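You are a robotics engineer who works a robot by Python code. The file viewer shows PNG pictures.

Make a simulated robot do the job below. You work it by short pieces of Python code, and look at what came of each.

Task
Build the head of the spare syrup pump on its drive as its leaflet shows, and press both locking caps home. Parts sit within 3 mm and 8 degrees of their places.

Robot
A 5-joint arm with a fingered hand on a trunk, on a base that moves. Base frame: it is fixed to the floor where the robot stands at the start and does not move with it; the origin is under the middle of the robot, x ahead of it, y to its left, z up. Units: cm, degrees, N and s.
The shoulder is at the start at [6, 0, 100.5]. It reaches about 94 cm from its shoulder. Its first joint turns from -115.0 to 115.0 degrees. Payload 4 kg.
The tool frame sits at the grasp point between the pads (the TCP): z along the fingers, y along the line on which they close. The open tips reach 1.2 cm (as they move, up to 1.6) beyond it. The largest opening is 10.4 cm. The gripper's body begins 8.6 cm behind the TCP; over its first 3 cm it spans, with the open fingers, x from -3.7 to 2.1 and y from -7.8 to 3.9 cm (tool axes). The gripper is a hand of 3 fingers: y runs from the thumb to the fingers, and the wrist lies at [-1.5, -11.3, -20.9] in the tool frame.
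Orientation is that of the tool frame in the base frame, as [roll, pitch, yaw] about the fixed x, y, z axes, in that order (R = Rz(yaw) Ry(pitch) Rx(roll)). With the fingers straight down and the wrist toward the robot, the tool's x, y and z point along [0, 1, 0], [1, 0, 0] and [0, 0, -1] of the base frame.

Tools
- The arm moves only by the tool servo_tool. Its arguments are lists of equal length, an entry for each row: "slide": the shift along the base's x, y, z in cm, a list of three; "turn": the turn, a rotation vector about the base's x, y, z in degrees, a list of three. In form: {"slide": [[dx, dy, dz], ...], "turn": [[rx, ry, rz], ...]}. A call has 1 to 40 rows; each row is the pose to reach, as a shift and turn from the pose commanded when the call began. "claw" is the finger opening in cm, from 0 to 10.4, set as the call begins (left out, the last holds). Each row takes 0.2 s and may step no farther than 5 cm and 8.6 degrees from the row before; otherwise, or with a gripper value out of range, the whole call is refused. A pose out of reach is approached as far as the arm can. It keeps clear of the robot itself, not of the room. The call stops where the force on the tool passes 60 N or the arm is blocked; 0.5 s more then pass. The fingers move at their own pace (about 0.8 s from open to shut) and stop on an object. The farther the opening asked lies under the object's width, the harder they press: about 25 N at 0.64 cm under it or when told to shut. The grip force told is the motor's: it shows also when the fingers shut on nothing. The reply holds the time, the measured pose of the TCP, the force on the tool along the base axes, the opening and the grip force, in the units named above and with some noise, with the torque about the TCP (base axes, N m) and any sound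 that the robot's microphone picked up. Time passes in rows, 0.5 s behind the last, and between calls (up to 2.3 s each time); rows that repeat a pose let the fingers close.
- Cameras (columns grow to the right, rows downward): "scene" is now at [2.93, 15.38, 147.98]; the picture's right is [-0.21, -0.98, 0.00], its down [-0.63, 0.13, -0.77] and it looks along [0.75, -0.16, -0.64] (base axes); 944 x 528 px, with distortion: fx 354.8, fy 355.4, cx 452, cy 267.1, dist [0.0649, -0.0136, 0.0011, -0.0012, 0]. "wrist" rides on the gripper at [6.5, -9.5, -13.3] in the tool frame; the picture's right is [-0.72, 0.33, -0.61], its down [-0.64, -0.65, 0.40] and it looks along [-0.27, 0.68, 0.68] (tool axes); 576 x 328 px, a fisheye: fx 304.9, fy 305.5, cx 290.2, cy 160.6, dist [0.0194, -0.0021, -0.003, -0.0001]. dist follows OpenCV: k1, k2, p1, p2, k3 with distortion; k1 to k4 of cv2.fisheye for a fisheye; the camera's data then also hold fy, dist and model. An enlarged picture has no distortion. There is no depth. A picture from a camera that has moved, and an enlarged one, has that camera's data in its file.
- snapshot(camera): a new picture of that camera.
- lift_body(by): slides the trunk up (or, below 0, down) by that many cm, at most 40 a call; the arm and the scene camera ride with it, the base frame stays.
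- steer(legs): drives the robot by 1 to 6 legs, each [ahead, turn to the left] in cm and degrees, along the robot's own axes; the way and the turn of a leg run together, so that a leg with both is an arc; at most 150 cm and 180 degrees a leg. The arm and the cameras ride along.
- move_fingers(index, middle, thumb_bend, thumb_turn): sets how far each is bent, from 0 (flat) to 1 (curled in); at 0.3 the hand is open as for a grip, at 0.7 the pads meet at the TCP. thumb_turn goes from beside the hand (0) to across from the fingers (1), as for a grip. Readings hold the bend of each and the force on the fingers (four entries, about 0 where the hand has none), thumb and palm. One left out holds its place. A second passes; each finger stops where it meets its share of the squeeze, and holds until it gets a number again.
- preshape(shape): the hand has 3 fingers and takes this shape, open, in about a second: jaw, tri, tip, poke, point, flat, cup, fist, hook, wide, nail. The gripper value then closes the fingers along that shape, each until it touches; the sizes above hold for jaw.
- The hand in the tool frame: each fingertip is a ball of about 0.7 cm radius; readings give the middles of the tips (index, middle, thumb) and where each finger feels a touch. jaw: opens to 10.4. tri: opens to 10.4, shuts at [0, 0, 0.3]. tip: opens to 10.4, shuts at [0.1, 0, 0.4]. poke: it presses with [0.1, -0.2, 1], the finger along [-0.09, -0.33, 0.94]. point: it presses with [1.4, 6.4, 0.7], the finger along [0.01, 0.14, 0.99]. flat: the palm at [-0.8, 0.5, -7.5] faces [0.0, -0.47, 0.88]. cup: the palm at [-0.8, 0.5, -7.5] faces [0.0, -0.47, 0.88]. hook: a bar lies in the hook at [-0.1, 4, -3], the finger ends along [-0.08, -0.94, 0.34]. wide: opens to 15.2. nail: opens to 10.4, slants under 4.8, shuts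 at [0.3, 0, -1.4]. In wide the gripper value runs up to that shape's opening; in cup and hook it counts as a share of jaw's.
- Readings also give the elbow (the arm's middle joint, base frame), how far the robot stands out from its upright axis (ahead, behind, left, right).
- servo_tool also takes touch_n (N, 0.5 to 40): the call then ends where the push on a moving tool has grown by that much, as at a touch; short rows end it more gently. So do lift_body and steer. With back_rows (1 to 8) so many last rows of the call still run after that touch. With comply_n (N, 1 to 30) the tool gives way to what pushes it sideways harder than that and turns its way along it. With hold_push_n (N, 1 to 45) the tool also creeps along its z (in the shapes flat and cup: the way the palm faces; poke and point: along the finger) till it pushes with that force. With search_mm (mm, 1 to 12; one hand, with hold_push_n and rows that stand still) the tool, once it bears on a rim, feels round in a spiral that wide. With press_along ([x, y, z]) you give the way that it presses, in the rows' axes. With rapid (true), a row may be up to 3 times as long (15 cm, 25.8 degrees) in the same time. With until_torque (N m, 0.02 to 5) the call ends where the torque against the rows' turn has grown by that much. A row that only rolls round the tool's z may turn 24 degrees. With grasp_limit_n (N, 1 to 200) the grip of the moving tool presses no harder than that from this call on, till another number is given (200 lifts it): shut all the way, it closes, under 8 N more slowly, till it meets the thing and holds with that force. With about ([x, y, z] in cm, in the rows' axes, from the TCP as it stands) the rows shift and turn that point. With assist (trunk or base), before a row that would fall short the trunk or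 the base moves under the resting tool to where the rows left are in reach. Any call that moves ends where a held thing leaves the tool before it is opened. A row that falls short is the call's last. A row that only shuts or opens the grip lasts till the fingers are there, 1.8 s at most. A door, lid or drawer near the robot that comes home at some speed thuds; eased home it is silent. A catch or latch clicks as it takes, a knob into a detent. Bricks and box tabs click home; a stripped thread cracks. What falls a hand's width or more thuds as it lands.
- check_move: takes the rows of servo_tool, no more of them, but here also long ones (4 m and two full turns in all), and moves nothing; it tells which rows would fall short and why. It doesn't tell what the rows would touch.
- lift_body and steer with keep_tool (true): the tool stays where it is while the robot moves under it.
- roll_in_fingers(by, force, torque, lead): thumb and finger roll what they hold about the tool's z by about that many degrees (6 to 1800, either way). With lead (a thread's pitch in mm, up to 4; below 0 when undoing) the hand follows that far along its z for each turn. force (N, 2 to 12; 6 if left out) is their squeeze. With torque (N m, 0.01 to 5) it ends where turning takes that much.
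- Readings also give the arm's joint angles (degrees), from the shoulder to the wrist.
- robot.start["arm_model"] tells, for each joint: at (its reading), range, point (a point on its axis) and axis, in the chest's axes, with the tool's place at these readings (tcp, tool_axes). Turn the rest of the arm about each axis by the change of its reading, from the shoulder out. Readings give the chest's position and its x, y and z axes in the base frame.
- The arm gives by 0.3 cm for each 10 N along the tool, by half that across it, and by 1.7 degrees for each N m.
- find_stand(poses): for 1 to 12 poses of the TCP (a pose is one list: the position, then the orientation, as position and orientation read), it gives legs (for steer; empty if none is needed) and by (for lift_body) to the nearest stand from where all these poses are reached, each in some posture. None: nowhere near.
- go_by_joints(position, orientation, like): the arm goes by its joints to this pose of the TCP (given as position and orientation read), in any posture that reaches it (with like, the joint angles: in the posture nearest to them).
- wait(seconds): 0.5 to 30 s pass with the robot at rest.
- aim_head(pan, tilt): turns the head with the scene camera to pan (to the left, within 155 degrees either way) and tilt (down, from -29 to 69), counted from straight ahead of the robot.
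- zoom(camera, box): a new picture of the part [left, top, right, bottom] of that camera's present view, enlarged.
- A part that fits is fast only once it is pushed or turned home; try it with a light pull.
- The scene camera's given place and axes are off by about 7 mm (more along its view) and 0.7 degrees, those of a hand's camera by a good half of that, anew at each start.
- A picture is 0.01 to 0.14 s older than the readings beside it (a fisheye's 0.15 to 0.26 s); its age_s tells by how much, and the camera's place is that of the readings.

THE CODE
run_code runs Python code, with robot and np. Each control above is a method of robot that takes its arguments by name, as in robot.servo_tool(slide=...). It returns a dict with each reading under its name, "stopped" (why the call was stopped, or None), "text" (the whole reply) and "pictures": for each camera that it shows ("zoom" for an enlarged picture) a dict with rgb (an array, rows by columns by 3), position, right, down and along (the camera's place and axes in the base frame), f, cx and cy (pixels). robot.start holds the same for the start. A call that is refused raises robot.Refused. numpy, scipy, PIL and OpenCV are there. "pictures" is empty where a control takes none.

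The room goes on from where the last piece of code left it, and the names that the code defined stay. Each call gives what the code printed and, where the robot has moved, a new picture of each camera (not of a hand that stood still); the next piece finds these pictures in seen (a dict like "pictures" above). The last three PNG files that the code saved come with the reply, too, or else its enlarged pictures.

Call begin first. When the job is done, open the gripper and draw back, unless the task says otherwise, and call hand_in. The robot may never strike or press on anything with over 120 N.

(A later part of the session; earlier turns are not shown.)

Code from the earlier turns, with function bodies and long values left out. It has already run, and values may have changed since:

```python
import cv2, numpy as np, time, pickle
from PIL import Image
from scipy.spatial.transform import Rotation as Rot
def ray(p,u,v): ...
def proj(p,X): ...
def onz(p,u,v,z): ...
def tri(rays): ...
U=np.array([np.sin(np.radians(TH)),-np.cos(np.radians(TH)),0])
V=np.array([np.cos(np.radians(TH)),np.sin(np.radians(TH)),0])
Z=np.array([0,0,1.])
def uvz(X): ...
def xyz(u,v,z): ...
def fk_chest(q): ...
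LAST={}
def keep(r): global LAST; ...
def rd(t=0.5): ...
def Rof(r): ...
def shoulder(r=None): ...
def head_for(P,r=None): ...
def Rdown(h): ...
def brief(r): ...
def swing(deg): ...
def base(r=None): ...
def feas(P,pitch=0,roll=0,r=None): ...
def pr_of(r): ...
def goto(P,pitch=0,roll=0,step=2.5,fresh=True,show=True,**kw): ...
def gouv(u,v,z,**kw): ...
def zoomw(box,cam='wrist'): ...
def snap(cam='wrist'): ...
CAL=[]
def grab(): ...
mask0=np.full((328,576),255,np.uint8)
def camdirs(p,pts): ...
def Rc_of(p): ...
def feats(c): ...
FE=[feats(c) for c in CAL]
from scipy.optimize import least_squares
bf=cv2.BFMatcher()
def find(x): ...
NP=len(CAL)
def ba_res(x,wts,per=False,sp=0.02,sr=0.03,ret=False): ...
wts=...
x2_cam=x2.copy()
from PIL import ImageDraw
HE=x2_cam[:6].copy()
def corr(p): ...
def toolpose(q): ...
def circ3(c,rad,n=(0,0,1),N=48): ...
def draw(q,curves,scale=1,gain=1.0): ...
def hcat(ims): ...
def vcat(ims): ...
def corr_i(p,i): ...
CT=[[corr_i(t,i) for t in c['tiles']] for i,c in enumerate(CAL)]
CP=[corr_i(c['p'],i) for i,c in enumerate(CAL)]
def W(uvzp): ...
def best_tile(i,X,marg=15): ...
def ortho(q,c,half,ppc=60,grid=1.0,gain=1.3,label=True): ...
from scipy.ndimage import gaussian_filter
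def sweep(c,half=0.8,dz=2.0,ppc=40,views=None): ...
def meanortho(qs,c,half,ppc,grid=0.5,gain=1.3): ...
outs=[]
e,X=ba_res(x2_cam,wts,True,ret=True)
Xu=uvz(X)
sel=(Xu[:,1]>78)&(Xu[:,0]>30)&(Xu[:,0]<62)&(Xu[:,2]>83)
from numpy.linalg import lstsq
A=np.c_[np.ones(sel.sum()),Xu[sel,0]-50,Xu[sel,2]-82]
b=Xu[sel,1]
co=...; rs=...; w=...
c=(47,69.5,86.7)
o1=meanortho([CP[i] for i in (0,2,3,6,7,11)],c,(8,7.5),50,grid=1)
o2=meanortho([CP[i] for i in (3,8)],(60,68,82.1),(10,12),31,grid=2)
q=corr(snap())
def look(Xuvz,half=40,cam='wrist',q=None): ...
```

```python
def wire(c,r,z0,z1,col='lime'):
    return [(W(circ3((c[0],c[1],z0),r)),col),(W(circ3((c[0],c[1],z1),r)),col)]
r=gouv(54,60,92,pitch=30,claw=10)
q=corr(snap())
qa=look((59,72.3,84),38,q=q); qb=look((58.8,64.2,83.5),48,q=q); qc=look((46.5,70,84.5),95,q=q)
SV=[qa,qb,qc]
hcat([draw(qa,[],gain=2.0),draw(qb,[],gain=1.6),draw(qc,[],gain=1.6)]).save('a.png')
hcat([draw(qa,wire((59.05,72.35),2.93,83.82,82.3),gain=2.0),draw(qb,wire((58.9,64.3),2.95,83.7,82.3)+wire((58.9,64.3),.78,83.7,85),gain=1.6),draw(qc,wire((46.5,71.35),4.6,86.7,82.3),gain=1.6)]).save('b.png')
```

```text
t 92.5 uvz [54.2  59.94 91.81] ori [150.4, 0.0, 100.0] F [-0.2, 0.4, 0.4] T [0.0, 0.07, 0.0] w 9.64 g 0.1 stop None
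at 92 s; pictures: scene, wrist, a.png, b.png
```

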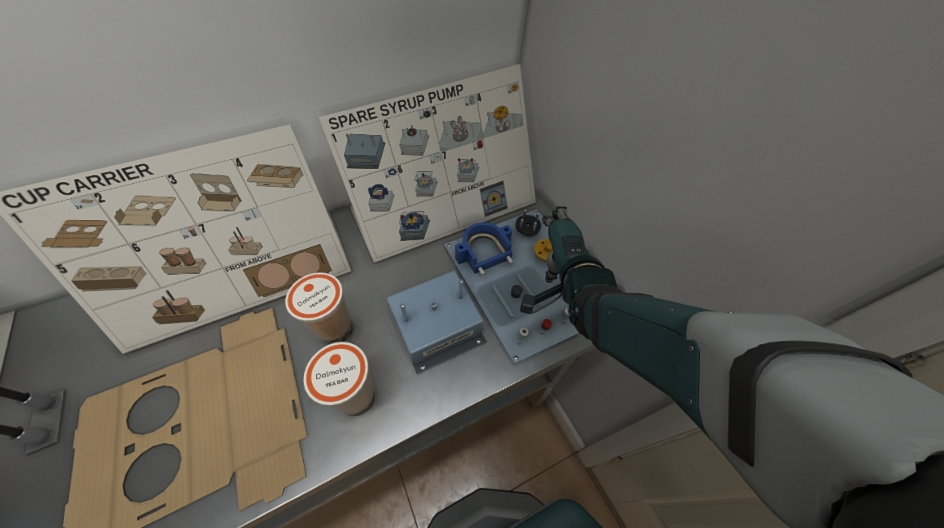

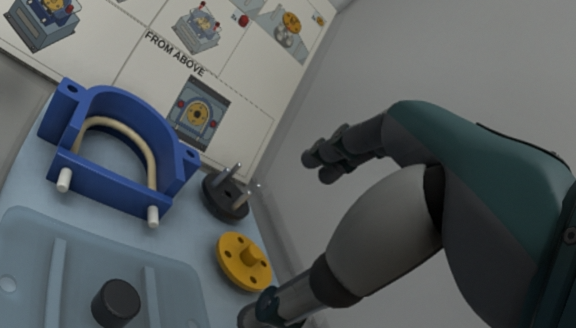

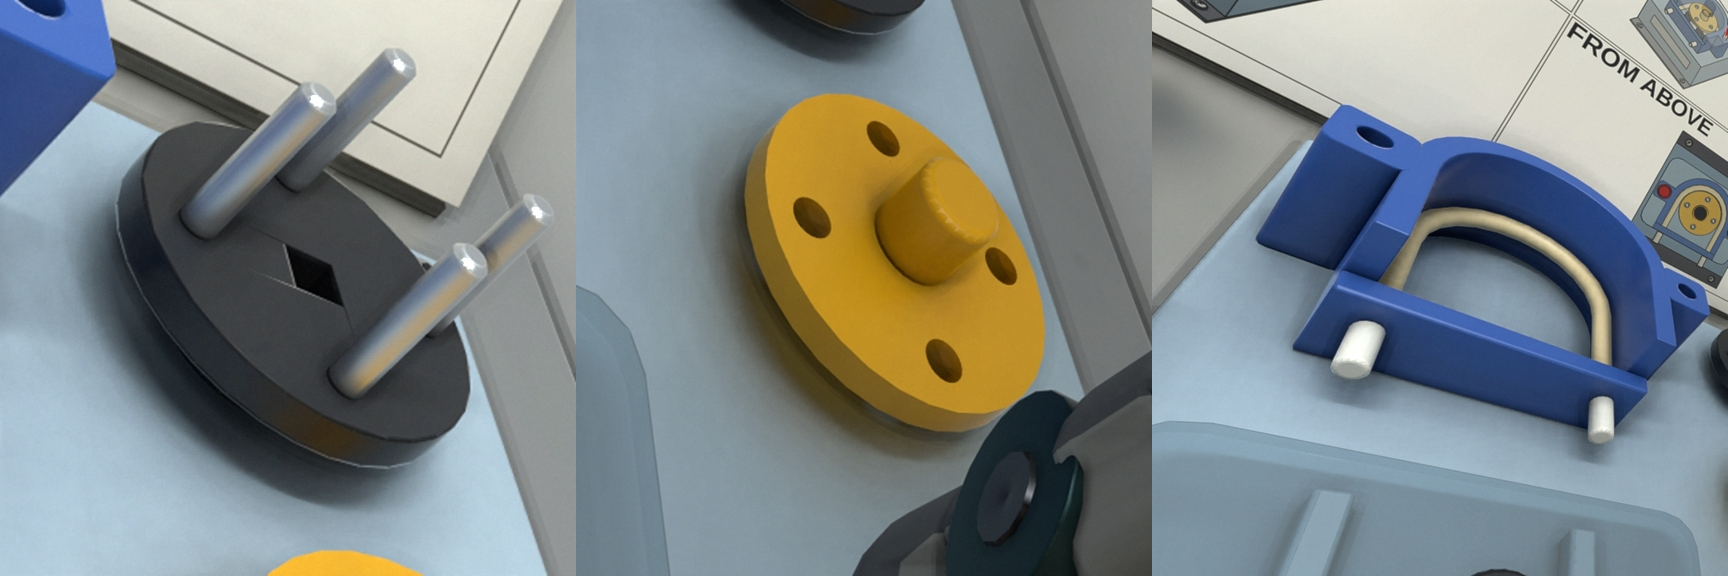

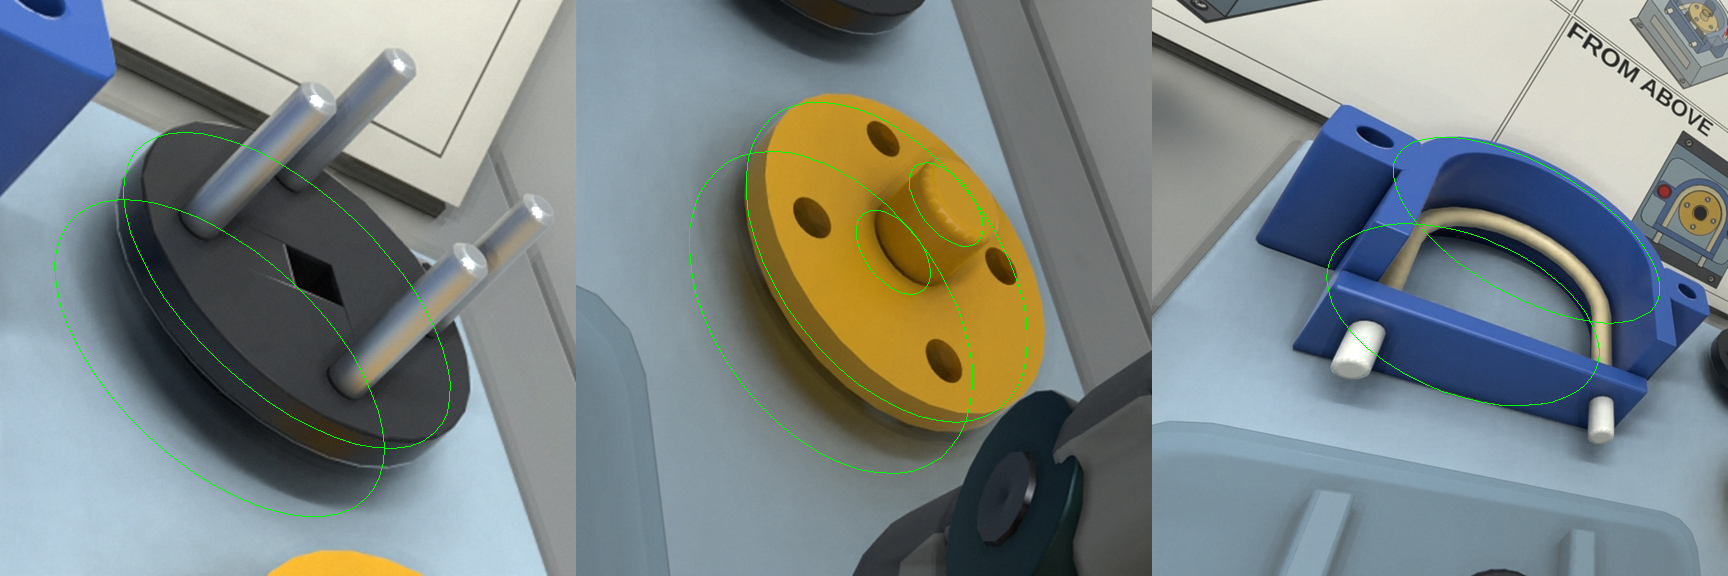

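```python
r=brief(rd(1.0))
q=corr(snap())
qa=look((59,72.3,84),38,q=q); qb=look((58.8,64.2,83.5),48,q=q); qc=look((46.5,70,84.5),95,q=q)
SV=[qa,qb,qc]
hcat([draw(qa,wire((59.05,72.35),2.93,83.82,83.2),gain=2.0),draw(qb,wire((58.9,64.3),2.95,83.7,83.2)+wire((58.9,64.3),.78,83.7,85),gain=1.6),draw(qc,wire((46.5,71.35),4.6,86.7,82.3),gain=1.6)]).save('b.png')
print(uvz(toolpose(q)[0]))
```

```text
t 93.5 uvz [54.21 59.96 91.84] ori [150.4, 0.1, 99.9] F [-0.5, -0.3, -1.2] T [0.02, 0.01, 0.0] w 9.63 g 0.2 stop None
[54.26 60.05 91.95]
at 93 s; pictures: scene, wrist, b.png
```

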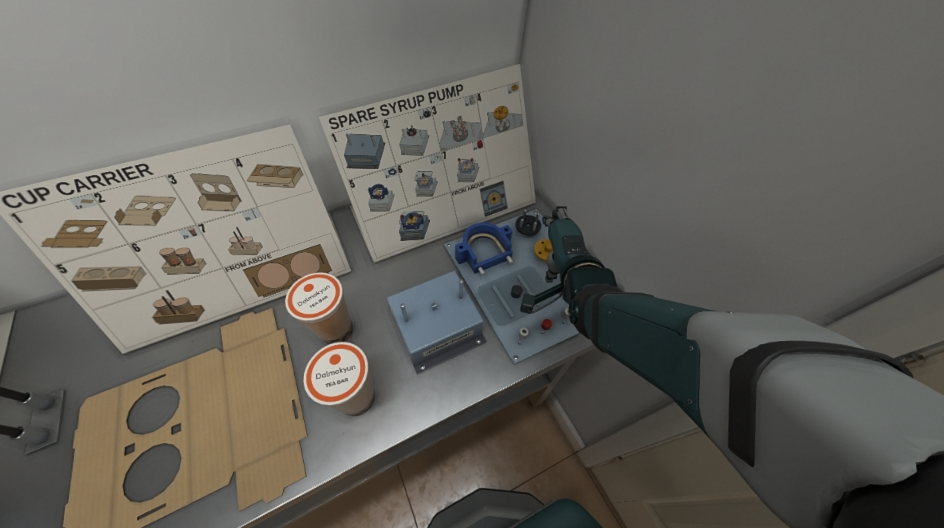

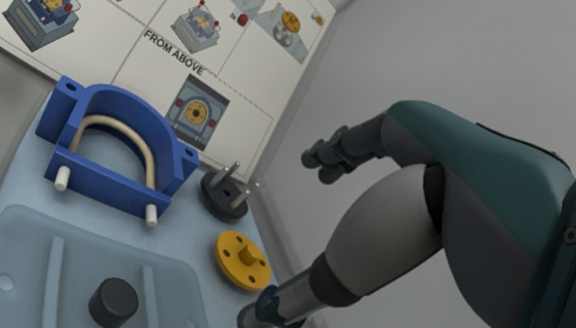

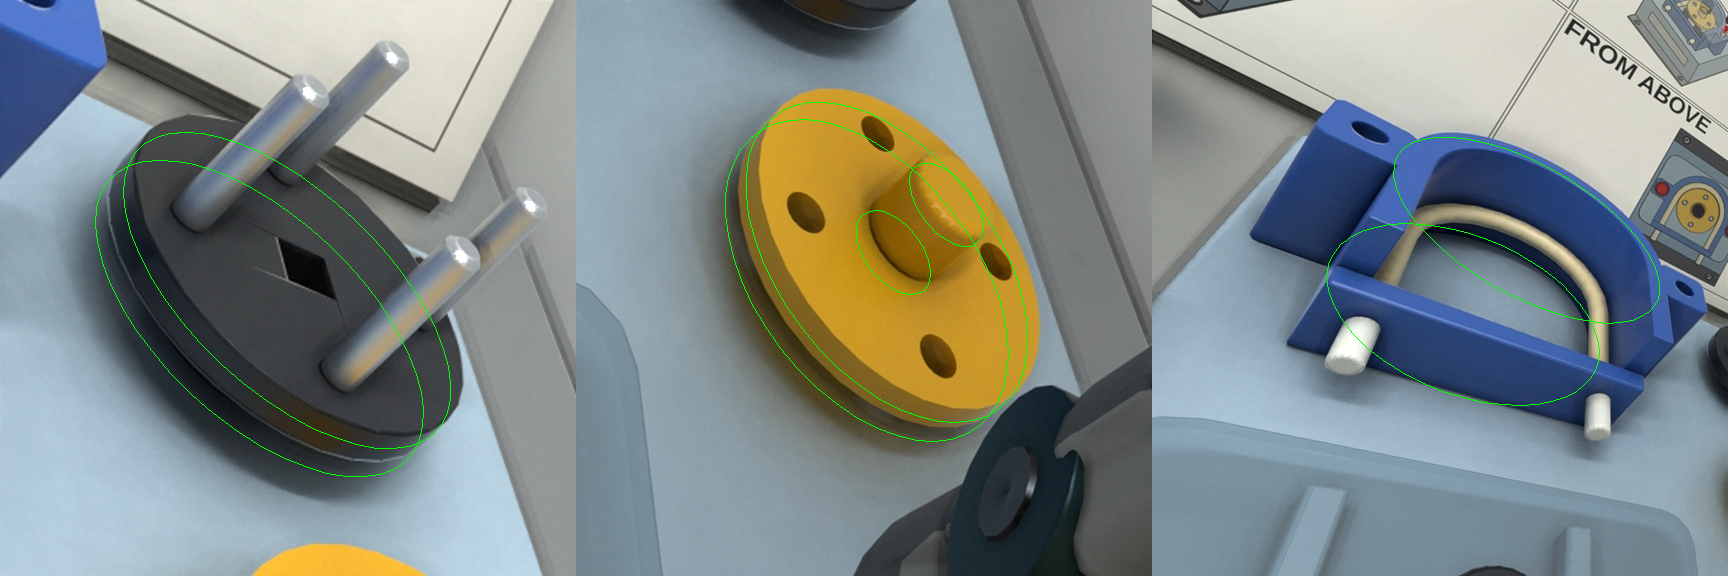

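```python
def grab():
    r=rd(1.0); p=snap()
    tiles=[zoomw(b) for b in [(40,0,204,164),(170,0,334,164),(20,120,184,284),(150,140,314,304)]]
    CAL.append(dict(r={k:v for k,v in r.items() if k!='pictures'},p=p,tiles=tiles))
grab()
for (u,v,z,pi,ro) in [(50,62,98,38,0),(52,66,94,0,0),(50,64,98,-28,0),(48,66,96,15,-25),(52,62,95,15,25),(44,66,99,-15,15)]:
    gouv(u,v,z,pitch=pi,roll=ro); grab()
```

```text
t 96.3 uvz [49.84 62.15 98.11] ori [141.9, -0.2, 104.3] F [-0.4, 0.1, -0.5] T [0.05, -0.05, -0.02] w 9.63 g 0.0 stop None
t 99.9 uvz [52.12 65.91 93.97] ori [-179.9, 0.1, 104.0] F [0.4, -0.4, -0.2] T [-0.01, -0.01, 0.01] w 9.63 g 0.1 stop None
t 103.1 uvz [49.78 63.92 98.2 ] ori [-151.9, 0.1, 104.7] F [-0.3, 0.2, -0.4] T [0.01, 0.01, 0.01] w 9.63 g 0.1 stop None
t 107.2 uvz [48.09 66.02 96.2 ] ori [167.6, 19.8, 125.0] F [0.0, 0.1, -0.9] T [0.03, 0.01, 0.02] w 9.63 g 0.0 stop None
t 111.3 uvz [51.97 62.12 94.88] ori [167.5, -19.6, 85.5] F [-0.7, 0.2, -0.5] T [0.05, -0.03, 0.02] w 9.63 g 0.1 stop None
t 114.7 uvz [44.14 65.91 99.11] ori [-164.2, -5.6, 95.8] F [-0.2, -1.2, 1.0] T [0.02, 0.01, 0.02] w 9.63 g 0.0 stop None
at 116 s; pictures: scene, wrist, 243_zoom.png, 244_zoom.png, 245_zoom.png
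```

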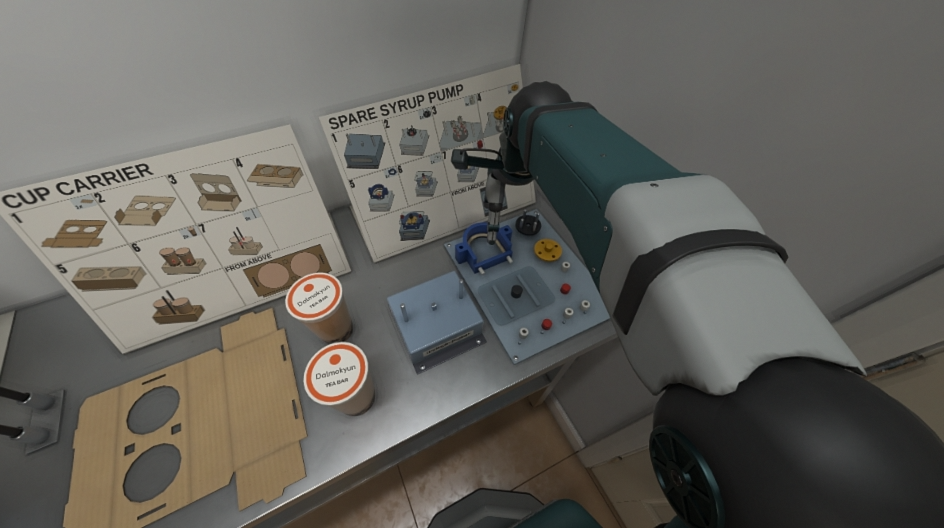

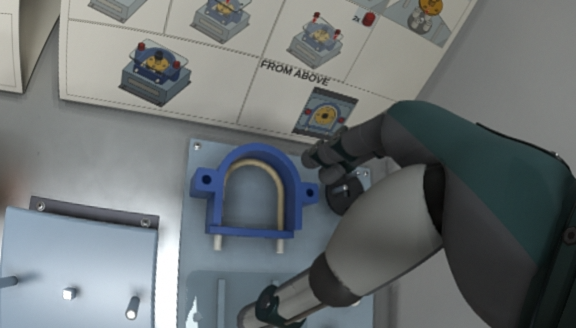

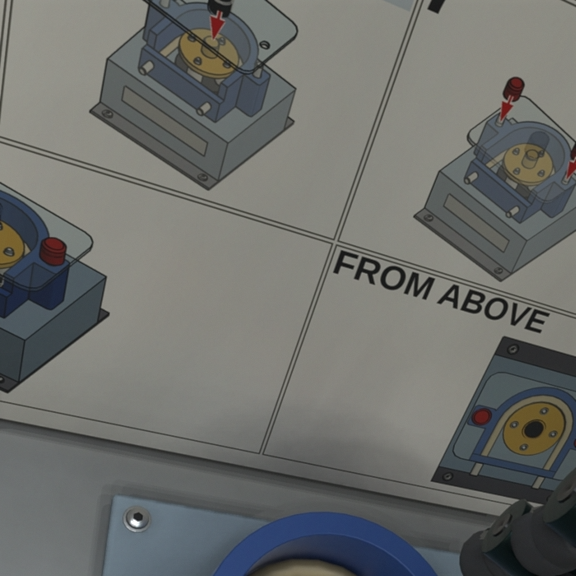

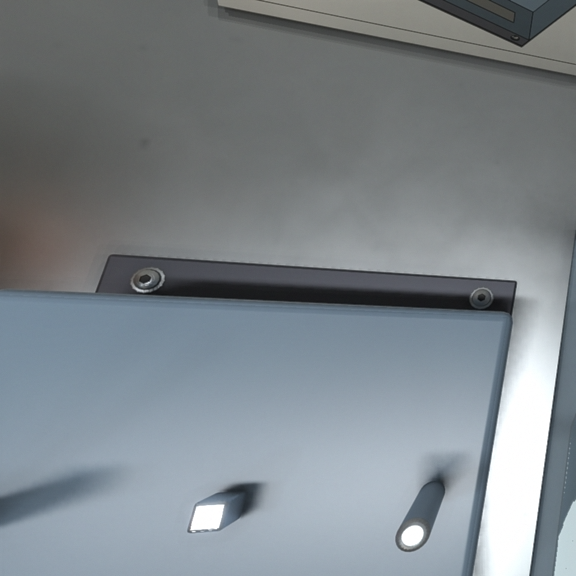

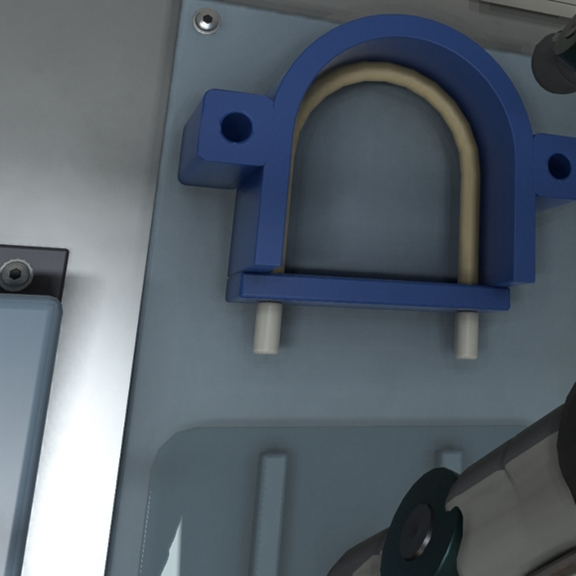

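```python
FE+= [feats(c) for c in CAL[len(FE):]]
M=[]
for i in range(len(CAL)):
    for j in range(i+1,len(CAL)):
        ms=bf.knnMatch(FE[i][1],FE[j][1],k=2)
        qi,qj=corr(CAL[i]['p']),corr(CAL[j]['p'])
        Ri,Rj=Rc_of(qi),Rc_of(qj); oi,oj=qi['position'],qj['position']
        for a,b in ms:
            if a.distance<0.7*b.distance:
                di,dj=FE[i][0][a.queryIdx],FE[j][0][a.trainIdx]
                X,e=tri([(oi,Ri@di),(oj,Rj@dj)])
                if e[0]<0.3 and 78<X[2]<110 and 40<X@V<100: M.append((i,a.queryIdx,j,a.trainIdx))
par={}
for i,a,j,b in M: par[find((i,a))]=find((j,b))
tr={}
for x in list(par): tr.setdefault(find(x),[]).append(x)
TR=[t for t in tr.values() if len(set(i for i,_ in t))==len(t) and len(t)>=3]
oi_=np.array([i for t in TR for i,_ in t]); ti_=np.array([k for k,t in enumerate(TR) for _ in t]); dd_=np.array([FE[i][0][a] for t in TR for i,a in t])
print(len(TR),np.bincount(oi_))
RC=np.array([Rc_of(c['p']) for c in CAL]); OC=np.array([c['p']['position'] for c in CAL]); NP=len(CAL)
x2=np.r_[HE,np.zeros(NP*6)]; e,X=ba_res(x2,np.ones(len(oi_)),True,ret=True); wts=1/(1+(e/(3*np.median(e)))**2)**2
for it in range(7):
    x2=least_squares(ba_res,x2,args=(wts,True,0.08,0.12),max_nfev=6).x; e,X=ba_res(x2,wts,True,ret=True); wts=1/(1+(e/(3*np.median(e)))**2)**2; print(x2[:6].round(3).tolist(),np.median(e))
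for i,c in enumerate(CAL):
    ee=x2[6:].reshape(NP,6)[i]; print(i,uvz(c['r']['position']),np.round(pr_of(c['r'])[:2]),'dpos',uvz(ee[:3]),'drot',uvz(ee[3:]),'cam-read',uvz(toolpose(corr(c['p']))[0]-c['r']['position']),round(np.median(e[oi_==i]),2))
```

```text
1109 [347 355 455 331 324 380 275 212 224 175 466 408 228 279 225  75 250 295 254]
[-0.586, -0.393, -0.022, 0.196, -0.036, -0.158] 0.18694304531239747
[-0.573, -0.37, -0.011, 0.194, -0.049, -0.112] 0.15245824055108087
[-0.57, -0.366, -0.008, 0.191, -0.054, -0.097] 0.1394873868788684
[-0.569, -0.364, -0.007, 0.19, -0.056, -0.091] 0.1319222039895095
[-0.568, -0.363, -0.007, 0.189, -0.056, -0.087] 0.12824882848079128
[-0.568, -0.363, -0.007, 0.189, -0.057, -0.084] 0.12647143634638247
[-0.568, -0.362, -0.007, 0.189, -0.057, -0.083] 0.12500171519533193
0 [ 38.02  53.77 103.89] [-0.  0.] dpos [ 0.01 -0.05  0.07] drot [ 0.03 -0.02  0.04] cam-read [ 0.06  0.16 -0.1 ] 0.09
1 [ 38.06  62.25 104.07] [0. 0.] dpos [-0.08  0.05 -0.06] drot [-0.03  0.04  0.1 ] cam-read [ 0.19 -0.05 -0.03] 0.11
2 [ 45.96  61.9  100.  ] [0. 0.] dpos [-0.09  0.02  0.01] drot [-0.01  0.01 -0.02] cam-read [ 0.15  0.06 -0.05] 0.11
3 [ 46.08  57.83 103.99] [-0. 30.] dpos [ 0.14  0.   -0.01] drot [-0.06 -0.05 -0.03] cam-read [-0.13  0.16  0.03] 0.16
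4 [ 42.13  60.09 104.  ] [  0. -30.] dpos [ 0.01  0.05 -0.04] drot [-0.05  0.02  0.06] cam-read [-0.12 -0.03 -0.02] 0.11
5 [ 41.86  60.15 104.01] [15.  0.] dpos [-0.04  0.08  0.  ] drot [0.06 0.01 0.  ] cam-read [ 0.17  0.   -0.03] 0.13
6 [ 42.08  57.99 104.02] [-15.  -0.] dpos [-0.06 -0.03 -0.01] drot [ 0.02  0.04 -0.06] cam-read [ 0.13  0.02 -0.02] 0.11
7 [47.98 53.92 99.86] [0. 0.] dpos [-0.    0.04  0.02] drot [ 0.04  0.03 -0.03] cam-read [ 0.06  0.17 -0.02] 0.14
8 [ 49.86  56.1  102.22] [-1. 50.] dpos [ 0.01 -0.03 -0.01] drot [-0.01 -0.03 -0.05] cam-read [ 0.14  0.1  -0.1 ] 0.16
9 [ 40.02  59.86 101.92] [  0. -50.] dpos [0.03 0.03 0.02] drot [ 0.1  -0.06 -0.12] cam-read [ 0.03  0.09 -0.25] 0.19
10 [46.05 66.09 97.95] [ 0. -0.] dpos [ 0.   -0.03  0.04] drot [ 0.01 -0.01  0.  ] cam-read [ 0.14  0.11 -0.07] 0.12
11 [ 39.86  52.   109.99] [-0.  0.] dpos [ 0.08 -0.01  0.01] drot [-0.03 -0.03 -0.03] cam-read [ 0.01  0.24 -0.11] 0.09
12 [54.21 59.96 91.84] [30. -0.] dpos [-0.03 -0.03  0.  ] drot [-0.01 -0.08  0.06] cam-read [0.05 0.09 0.11] 0.17
13 [49.84 62.14 98.1 ] [38.  0.] dpos [-0.01  0.01  0.  ] drot [0.01 0.07 0.02] cam-read [ 0.12  0.06 -0.01] 0.18
14 [52.12 65.92 93.99] [0. 0.] dpos [ 0.03 -0.05 -0.06] drot [-0.04 -0.02 -0.01] cam-read [-0.1  -0.01  0.07] 0.17
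15 [49.79 63.95 98.16] [-28.  -1.] dpos [0.   0.02 0.04] drot [ 0.05 -0.03  0.03] cam-read [ 0.07  0.01 -0.16] 0.19
16 [48.07 66.01 96.18] [ 15. -25.] dpos [ 0.05 -0.02 -0.06] drot [-0.06  0.01 -0.06] cam-read [ 0.08  0.18 -0.01] 0.12
17 [51.98 62.12 94.87] [15. 25.] dpos [-0.04 -0.01  0.03] drot [ 0.04 -0.01  0.04] cam-read [ 0.14  0.06 -0.06] 0.16
18 [44.13 65.94 99.07] [-15.  15.] dpos [-0.03 -0.03  0.01] drot [-0.01  0.05  0.07] cam-read [ 0.1   0.04 -0.03] 0.12
at 116 s; pictures: none, as the robot has not moved
```

```python
x2_cam=x2.copy(); HE=x2[:6].copy()
CT=[[corr_i(t,i) for t in c['tiles']] for i,c in enumerate(CAL)]
CP=[corr_i(c['p'],i) for i,c in enumerate(CAL)]
from scipy.ndimage import map_coordinates
def prep(q):
    if 'sm' not in q: q['sm']=gaussian_filter(np.sqrt(q['rgb'].astype(float)+4)*16,(1,1,0))
    return q['sm']
def edges(q,C,s,thr=1.5):
    uv=proj(q,C).reshape(-1,2); t=np.gradient(uv,axis=0); t/=np.linalg.norm(t,axis=1)[:,None]+1e-9; n=np.c_[-t[:,1],t[:,0]]
    k=np.arange(-s-1,s+1.01,0.5); P=uv[:,None,:]+n[:,None,:]*k[None,:,None]; sm=prep(q)
    I=np.stack([map_coordinates(sm[...,c],[P[...,1],P[...,0]],order=1,mode='nearest') for c in range(3)],-1)
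    g=np.linalg.norm(I[:,2:]-I[:,:-2],axis=-1)/np.sqrt(3); kk=k[1:-1]
    j=np.argmax(g*np.exp(-0.5*(kk/(s*1.0))**2),1); j=np.clip(j,1,len(kk)-2); ar=np.arange(len(j))
    a,b,c=g[ar,j-1],g[ar,j],g[ar,j+1]; den=a-2*b+c; off=np.where(den<-1e-6,0.5*(a-c)/np.minimum(den,-1e-6),0).clip(-1,1)
    d=kk[j]+off*0.5; H,Wd=sm.shape[:2]
    ok=(b>thr)&(b>=a)&(b>=c)&(uv[:,0]>3)&(uv[:,0]<Wd-4)&(uv[:,1]>3)&(uv[:,1]<H-4)
    return uv+n*d[:,None],n,ok
def efit(fn,x0,qs,ss=(8,5,3,2),prior=None,thr=1.5,verbose=True):
    x=np.array(x0,float); x00=x.copy()
    for s in ss:
        obs=[[edges(q,C,s,thr) for C in fn(x,q)] for q in qs]
        def res(x):
            o=[]
            for q,ob in zip(qs,obs):
                for C,(p,n,ok) in zip(fn(x,q),ob):
                    o.append((((proj(q,C).reshape(-1,2)-p)*n).sum(1))[ok])
            o=np.concatenate(o)
            sc=max(s/4,0.6); o=np.sign(o)*np.sqrt(np.log1p((o/sc)**2))*sc
            if prior is not None: o=np.r_[o,(x-x00)/np.array(prior)]
            return o
        so=least_squares(res,x,diff_step=None,x_scale=0.1); x=so.x
    if verbose: print('fit',np.round(x,3).tolist(),'n',len(so.fun),'med',round(float(np.median(abs(so.fun))),2))
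    return x
def cir(c,r,N=40,a0=0,a1=360):
    t=np.radians(np.linspace(a0,a1,N)); return np.stack([c[0]+r*np.cos(t),c[1]+r*np.sin(t),np.full(N,c[2])],1)
def views(c,m=25): return [q for q in [best_tile(i,W(c),m) for i in range(NP)] if q is not None]
outs=[]; MEAS={}
for n,(c,h,dz) in {'rotor':((59,72.3,83.9),3.2,0.6),'rotorpins':((59.1,70.3,86.5),.6,.6),'yel':((58.9,64.3,83.9),3.2,0.5),'yknob':((58.9,64.3,85.2),0.9,0.5),
  'hL':((41,71.35,86.8),1.2,0.5),'hR':((52.1,71.3,86.8),1.2,0.5),'postR':((35.25,60.05,93.5),.5,.6),'postL':((24.2,60.1,93.5),.5,.6),
  'r1':((43.5,50,84.2),1.0,0.5),'s_left':((40.35,76.1,82.6),0.4,0.5),'knob':((46.7,57.9,85.4),1.2,0.5),'shaft':((29.75,60.1,89.5),0.5,0.6)}.items():
    z,s,qs=sweep(c,half=h,dz=dz,ppc=int(30/h)); print(n,round(z,2),round(s,2),len(qs))
    h=1.5 if h<2 else 3.5
    outs.append(meanortho(qs,(c[0],c[1],z),h,200/h,grid=0.5 if h<2 else 1,gain=1.3 if 'rotor' not in n else 2))
vcat([hcat(outs[i:i+4]) for i in (0,4,8)]).save('a.png')
```

```text
rotor 84.14 0.75 13
rotorpins 86.9 0.79 7
yel 84.12 0.88 6
yknob 85.18 0.74 7
hL 87.1 0.89 19
hR 87.06 0.87 17
postR 93.78 0.74 14
postL 93.78 0.92 6
r1 84.42 0.96 7
s_left 82.94 0.84 19
knob 85.54 0.89 11
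shaft 89.66 0.73 12
at 116 s; pictures: a.png
```

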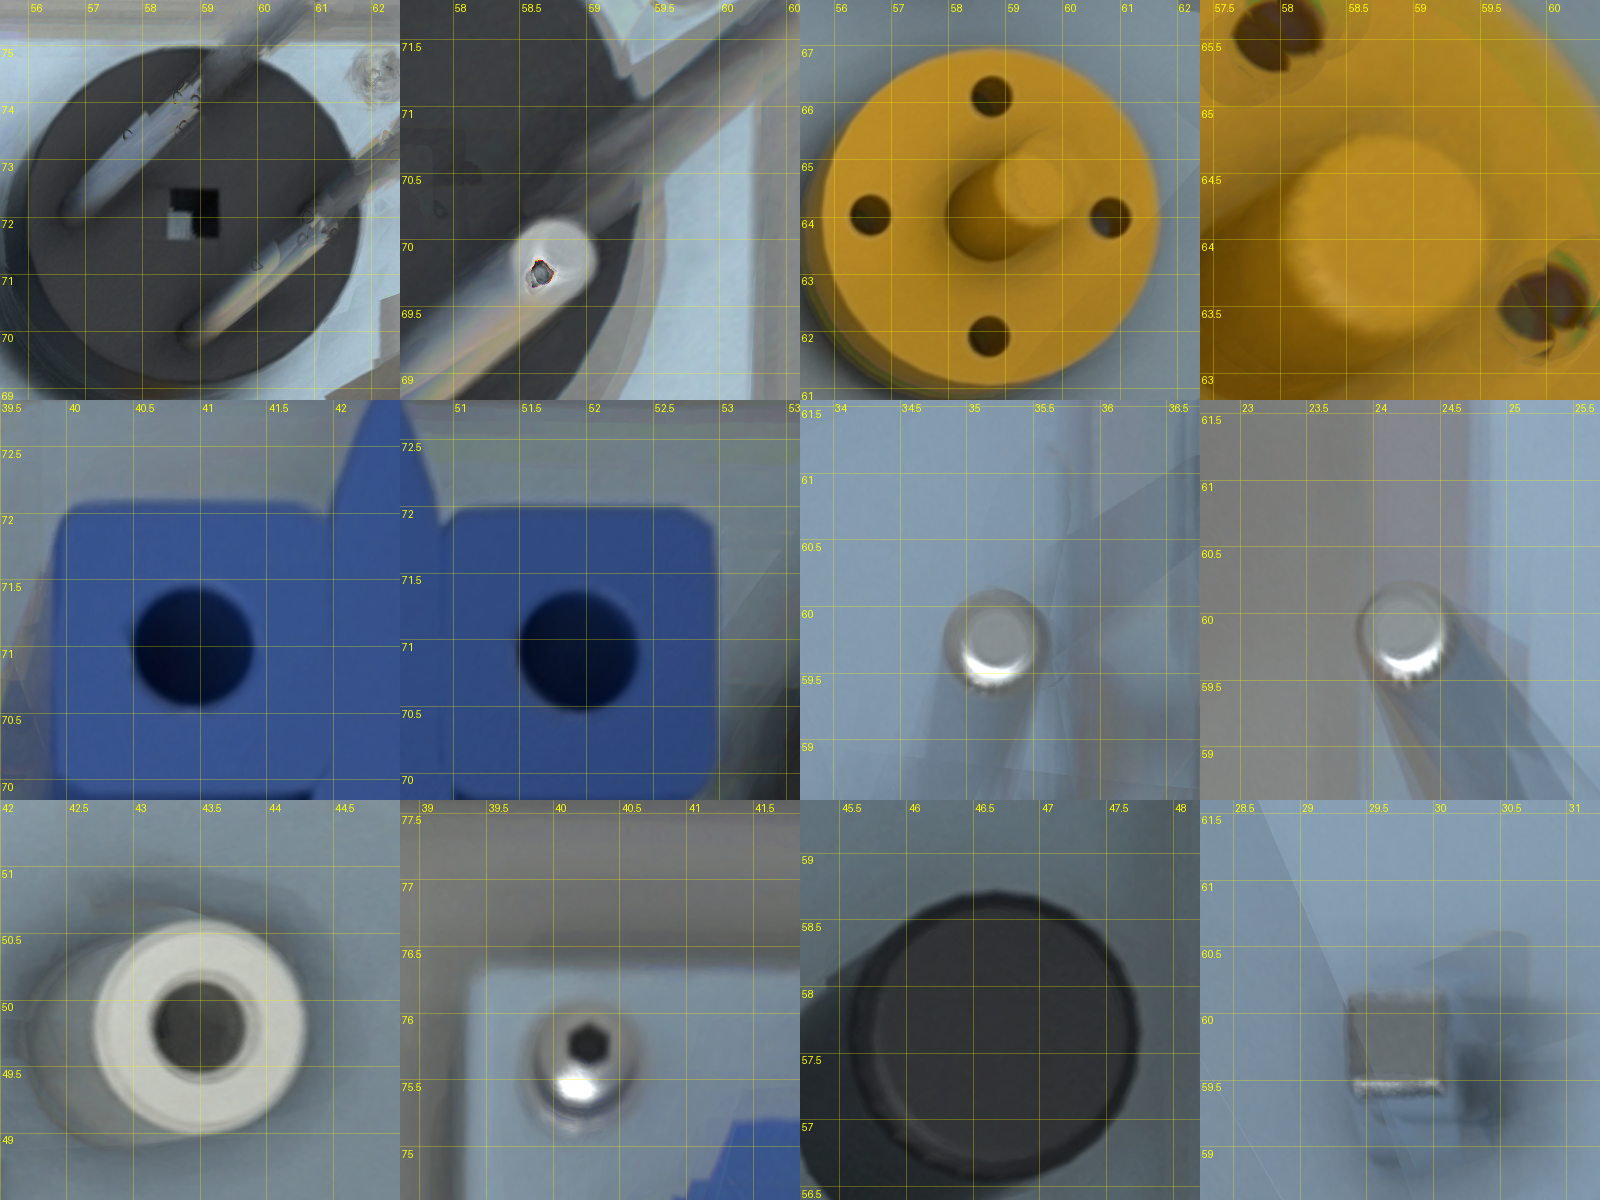

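```python
def rotz(a): a=np.radians(a); return np.array([[np.cos(a),-np.sin(a),0],[np.sin(a),np.cos(a),0],[0,0,1]])
def seg(a,b,N=10,m=0.1): t=np.linspace(m,1-m,N)[:,None]; return np.array(a,float)*(1-t)+np.array(b,float)*t
def sq(h,z=0,hv=None,N=8,m=0.15):
    hv=hv or h; P=[(-h,-hv,z),(h,-hv,z),(h,hv,z),(-h,hv,z)]; return [seg(P[i],P[(i+1)%4],N,m) for i in range(4)]
def cylsil(c0,c1,r,cam,N=10,m=0.1):
    c0=np.array(c0,float);c1=np.array(c1,float); a=c1-c0; a/=np.linalg.norm(a); d=c0-cam; d-=a*(d@a); L=np.linalg.norm(d); d/=L; n=np.cross(a,d)
    s=r/L; cs=np.sqrt(1-s*s)
    return [seg(c0+r*(sg*cs*n-s*d),c1+r*(sg*cs*n-s*d),N,m) for sg in(1,-1)]
def camu(q): return uvz(q['position'])
def neararc(c,r,cam,half=75,N=24,far=False):
    a=np.degrees(np.arctan2(cam[1]-c[1],cam[0]-c[0]))+(180 if far else 0); return cir(c,r,N,a-half,a+half)
def rotor_fn(x,q):
    u,v,z,a,R,th,hs,rp,pr=x; c=np.array([u,v,z]); Rz=rotz(a); cam=camu(q)
    L=[cir(c,R,60),neararc(c-[0,0,th],R,cam)]+[s@Rz.T+c for s in sq(hs)]
    for k in range(4):
        p=c+rotz(a+90*k)@[rp,0,0]; L+=cylsil(p,p+[0,0,2.5],pr,cam)
    return [W(l) for l in L]
qs=views((58.9,72.05,84.1),60); xr=efit(rotor_fn,[58.9,72.05,84.14,-0.5,2.93,0.65,0.43,2.1,0.3],qs,ss=(5,3,2,2))
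def yel_fn(x,q):
    u,v,z,a,R,th,hr,rp,kr=x; c=np.array([u,v,z]); cam=camu(q)
    L=[cir(c,R,60),neararc(c-[0,0,th],R,cam),neararc(c,kr,cam)]+[cir(c+rotz(a+90*k)@[rp,0,0],hr,20) for k in range(4)]
    return [W(l) for l in L]
qy=views((58.75,64,84.1),40); xy=efit(yel_fn,[58.75,64,84.12,-0.5,2.95,0.55,0.36,2.1,0.78],qy,ss=(5,3,2,2))
def drive_fn(x,q):
    u,v,z,a,d,pr,hs,zs=x; c=np.array([u,v,z]); cam=camu(q); L=[]
    for sg in(1,-1):
        p=c+rotz(a)@[sg*d,0,0]; L+=cylsil(p,p+[0,0,5],pr,cam,14)+[neararc(p,pr,cam,60,8)]
    L+=[s@rotz(a).T+[u,v,zs] for s in sq(hs)[1:]]
    return [W(l) for l in L]
qd=views((29.7,59.8,89),10)+views((35.2,59.7,91),10); qd=list({id(q):q for q in qd}.values())
xd=efit(drive_fn,[29.72,59.78,88.3,-0.5,5.5,0.39,0.38,89.66],qd,ss=(6,4,3,2,2))
o=[draw(SVq,[(l,'lime') for l in f(x,SVq)],gain=1.6) for SVq,f,x in [(qs[-3],rotor_fn,xr),(qy[-1],yel_fn,xy),(qd[0],drive_fn,xd)]]
hcat(o).save('a.png')
```

```text
fit [58.774, 71.945, 84.292, -0.558, 2.918, 0.64, 0.432, 2.102, 0.297] n 1336 med 0.31
fit [58.702, 63.984, 84.166, -0.609, 2.934, 0.498, 0.351, 2.095, 0.792] n 867 med 0.17
fit [29.733, 59.795, 88.027, -0.629, 5.489, 0.39, 0.327, 89.718] n 638 med 0.23
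at 116 s; pictures: a.png
```

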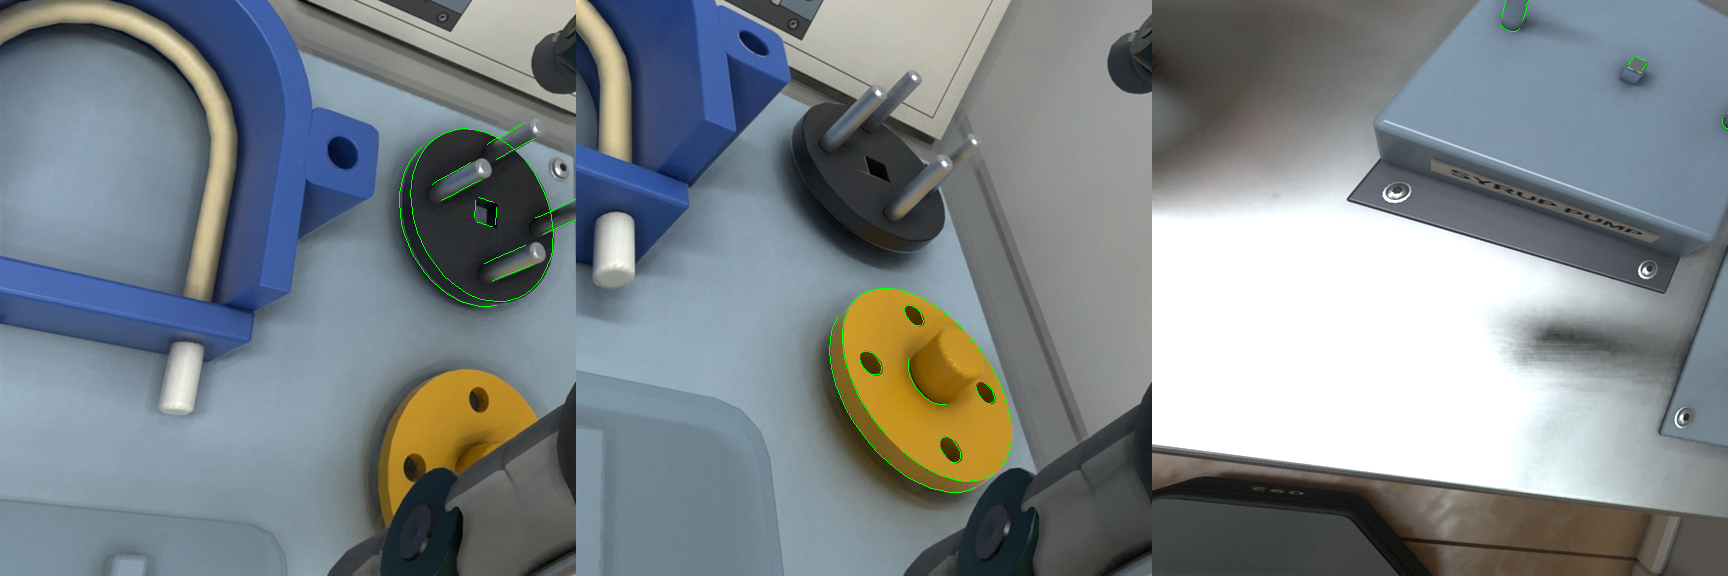

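```python
r=gouv(44,60,99)
r=brief(robot.steer(legs=[[6.5,0]])); print(base(),uvz(shoulder()))
r=gouv(58.8,71.7,93,claw=7.4)
r=brief(rd(1)); print(r['fingertips'],pr_of(r))
q=corr(snap()); qa=look((58.8,72,84.6),45,q=q)
def rotor_pose_fn(x,q):
    return rotor_fn(np.r_[x[:4],xr[4:]],q)
x=efit(rotor_pose_fn,xr[:4],[qa],ss=(14,8,4,2),prior=[1,1,0.02,2])
hcat([draw(qa,[(l,'red') for l in rotor_fn(xr,qa)],gain=1.8),draw(qa,[(l,'lime') for l in rotor_pose_fn(x,qa)],gain=1.8)]).save('a.png')
print(uvz(toolpose(qa)[0]))
```

```text
t 117.6 uvz [44.1  59.95 98.83] ori [-180.0, 0.1, 109.3] F [0.7, 0.8, -0.6] T [-0.02, 0.01, 0.03] w 9.63 g 0.0 stop None
t 119.0 uvz [50.3  60.03 99.  ] ori [-179.9, 0.1, 109.0] F [0.5, 0.6, -0.5] T [-0.03, 0.02, -0.01] w 9.63 g 0.1 stop None
[ 28.01   5.97 -53.  ] [ 33.8    5.81 100.4 ]
t 121.3 uvz [58.75 71.79 93.03] ori [-179.9, -0.1, 105.6] F [-0.1, -0.1, 0.0] T [0.03, 0.0, 0.02] w 7.35 g 0.0 stop None
t 122.3 uvz [58.76 71.82 93.  ] ori [180.0, 0.0, 105.7] F [-1.1, 0.1, 0.4] T [-0.01, -0.02, 0.03] w 7.35 g 0.0 stop None
[[0.55, 4.36, 0.43], [-1.08, 4.35, 0.39], [0.05, -4.46, 0.32]] (np.float64(1.4210854715202004e-14), np.float64(-1.0160415641055681e-14), np.float64(15.699999999999994))
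fit [58.876, 72.033, 84.27, -0.583] n 115 med 0.4
[58.86 71.83 92.92]
at 122 s; pictures: scene, wrist, a.png
```

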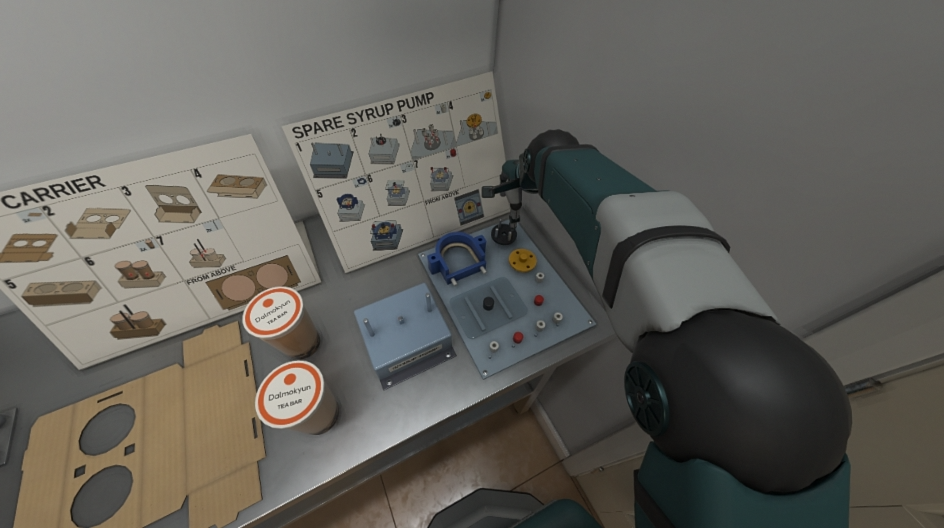

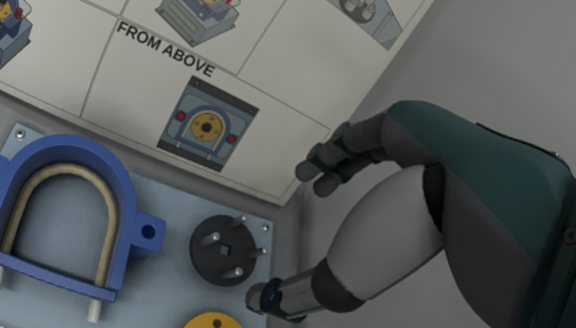

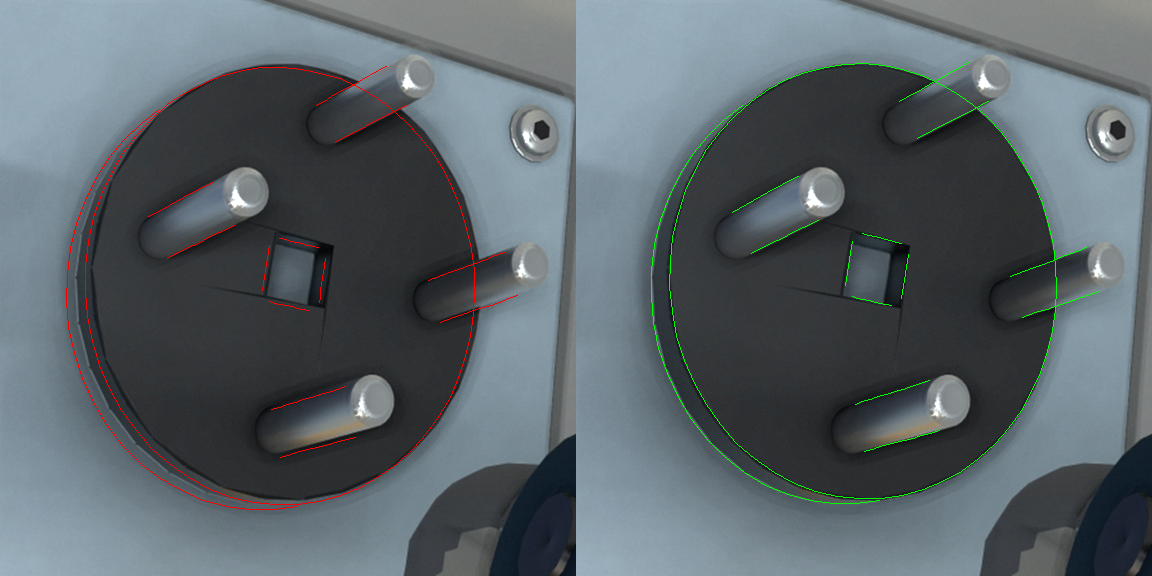

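```python
def tool_now(wait=0.8):
    r=rd(wait); q=corr(snap()); P,R=toolpose(q); return r,q,P,R
def rel(d,step=1.0,show=True,**kw):
    # relative move in table axes, fingers kept straight down
    r=LAST; return goto(np.array(r['position'])+W(d),step=step,fresh=False,show=show,**kw)
def tips_overlay(q,r):
    P,R=toolpose(q); return [(circ3(P+R@np.array(t),0.7,P+R@np.array(t)-q['position']),'cyan') for t in r['fingertips']]
Pt,Rt=toolpose(qa)
tgt=W(x[:3])-Rt@np.array([-0.12,-0.03,0]); tgt[2]=88.0
r=rel(uvz(tgt-Pt),step=1.5,claw=6.9,touch_n=4)
r,q,Pt,Rt=tool_now()
qa=look((58.8,72,84.6),62,q=q)
x=efit(rotor_pose_fn,xr[:4],[qa],ss=(14,8,4,2),prior=[1,1,0.02,2])
print('rotor in tool',Rt.T@(W(x[:3])-Pt),r['fingertips'])
tgt=W(x[:3])-Rt@np.array([-0.12,-0.03,0]); tgt[2]=84.35
o1=draw(qa,[(l,'lime') for l in rotor_pose_fn(x,qa)]+tips_overlay(qa,r),gain=1.8)
r=rel(uvz(tgt-Pt),step=0.6,touch_n=4)
r,q,Pt,Rt=tool_now()
qa=look((58.8,72,84.6),85,q=q)
x=efit(rotor_pose_fn,xr[:4],[qa],ss=(10,6,4,2),prior=[1,1,0.02,2])
print('rotor in tool',Rt.T@(W(x[:3])-Pt),r['fingertips'],uvz(Pt))
hcat([o1,draw(qa,[(l,'lime') for l in rotor_pose_fn(x,qa)]+tips_overlay(qa,r),gain=1.8)]).save('a.png')
```

```text
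t 124.6 uvz [58.73 71.97 88.25] ori [180.0, 0.0, 105.7] F [0.9, 1.0, -1.0] T [0.0, 0.0, -0.02] w 6.93 g 0.1 stop None
fit [58.868, 71.99, 84.3, -0.628] n 123 med 0.31
rotor in tool [ 0.01 -0.01  3.95] [[0.63, 4.22, 0.46], [-1.07, 4.19, 0.46], [0.07, -4.33, 0.29]]
t 127.5 uvz [58.63 72.14 84.11] ori [180.0, -0.1, 105.7] F [0.0, 0.3, -0.2] T [0.0, 0.01, 0.03] w 6.93 g 0.1 stop None
fit [58.804, 71.985, 84.268, -0.593] n 98 med 0.35
rotor in tool [-0.09 -0.15 -0.25] [[0.63, 4.22, 0.46], [-1.07, 4.19, 0.46], [0.07, -4.33, 0.29]] [58.78 72.16 84.01]
at 128 s; pictures: scene, wrist, a.png
```

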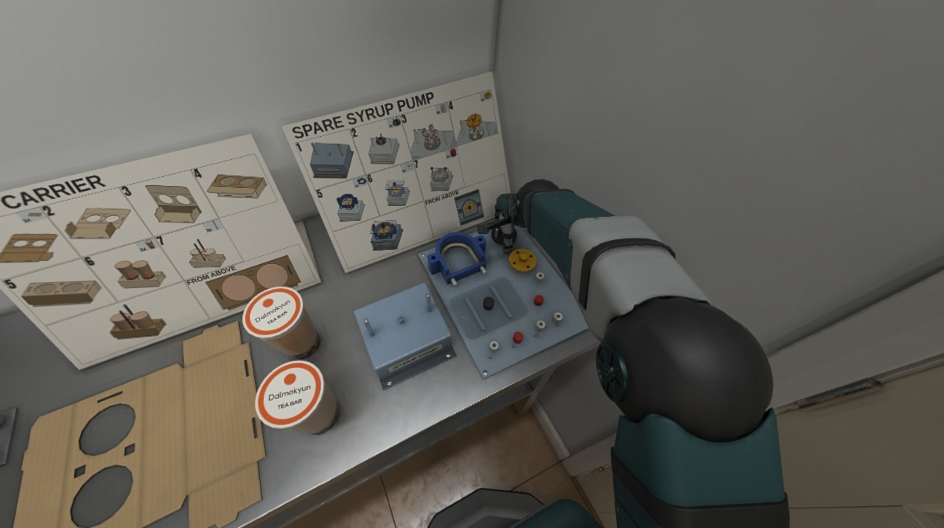

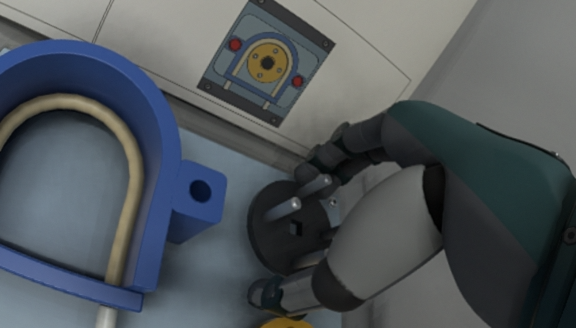

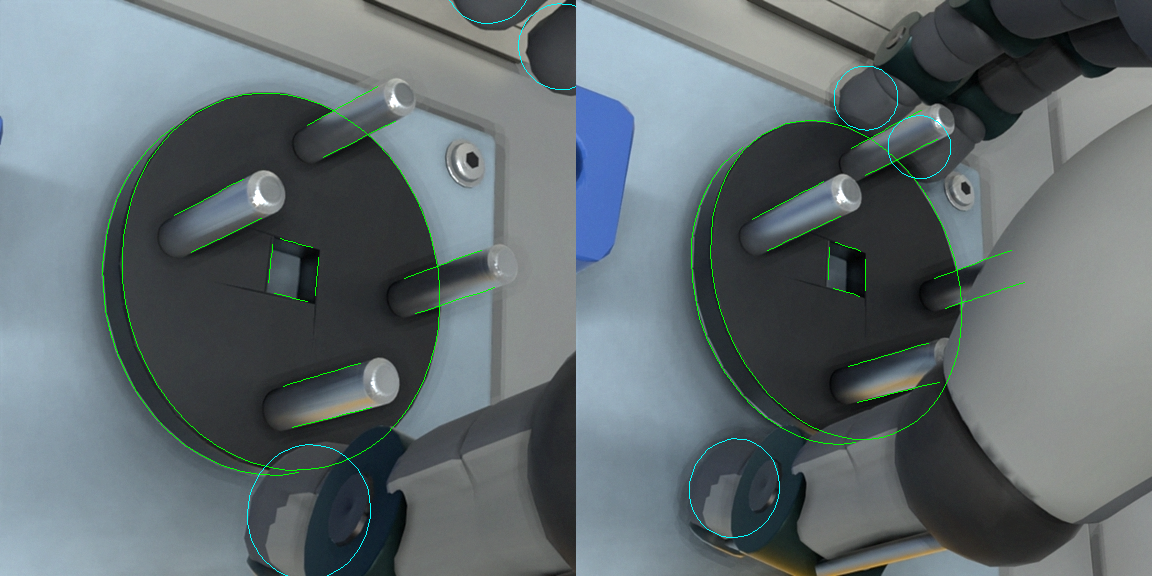

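```python
def nudge(d,rows=3,**kw):
    d=[float(a) for a in W(d)]
    return keep(robot.servo_tool(slide=[d]*rows,turn=[[0,0,0]]*rows,**kw))
tgt=W(x[:3])-Rt@np.array([-0.12,-0.03,0]); tgt[2]=84.33
for i in range(3):
    d=uvz(tgt-Pt); r=nudge(d); a=uvz(r['position']); r,q,Pt,Rt=tool_now(); print('cmd',d,'read',a,uvz(r['position']),'cam',uvz(Pt),'err',uvz(tgt-Pt),r['orientation'])
    if np.linalg.norm(tgt-Pt)<0.05: break
```

```text
cmd [-0.07 -0.1   0.32] read [58.62 71.95 84.39] [58.62 71.94 84.38] cam [58.59 72.1  84.37] err [ 0.11 -0.04 -0.04] [180.0, -0.1, 105.7]
cmd [ 0.11 -0.04 -0.04] read [58.59 71.86 84.5 ] [58.59 71.86 84.5 ] cam [58.71 71.92 84.41] err [-0.01  0.14 -0.08] [180.0, -0.1, 105.7]
cmd [-0.01  0.14 -0.08] read [58.67 72.07 84.41] [58.66 72.08 84.42] cam [58.66 72.17 84.32] err [ 0.05 -0.12  0.01] [180.0, -0.1, 105.7]
at 133 s; pictures: scene, wrist
```

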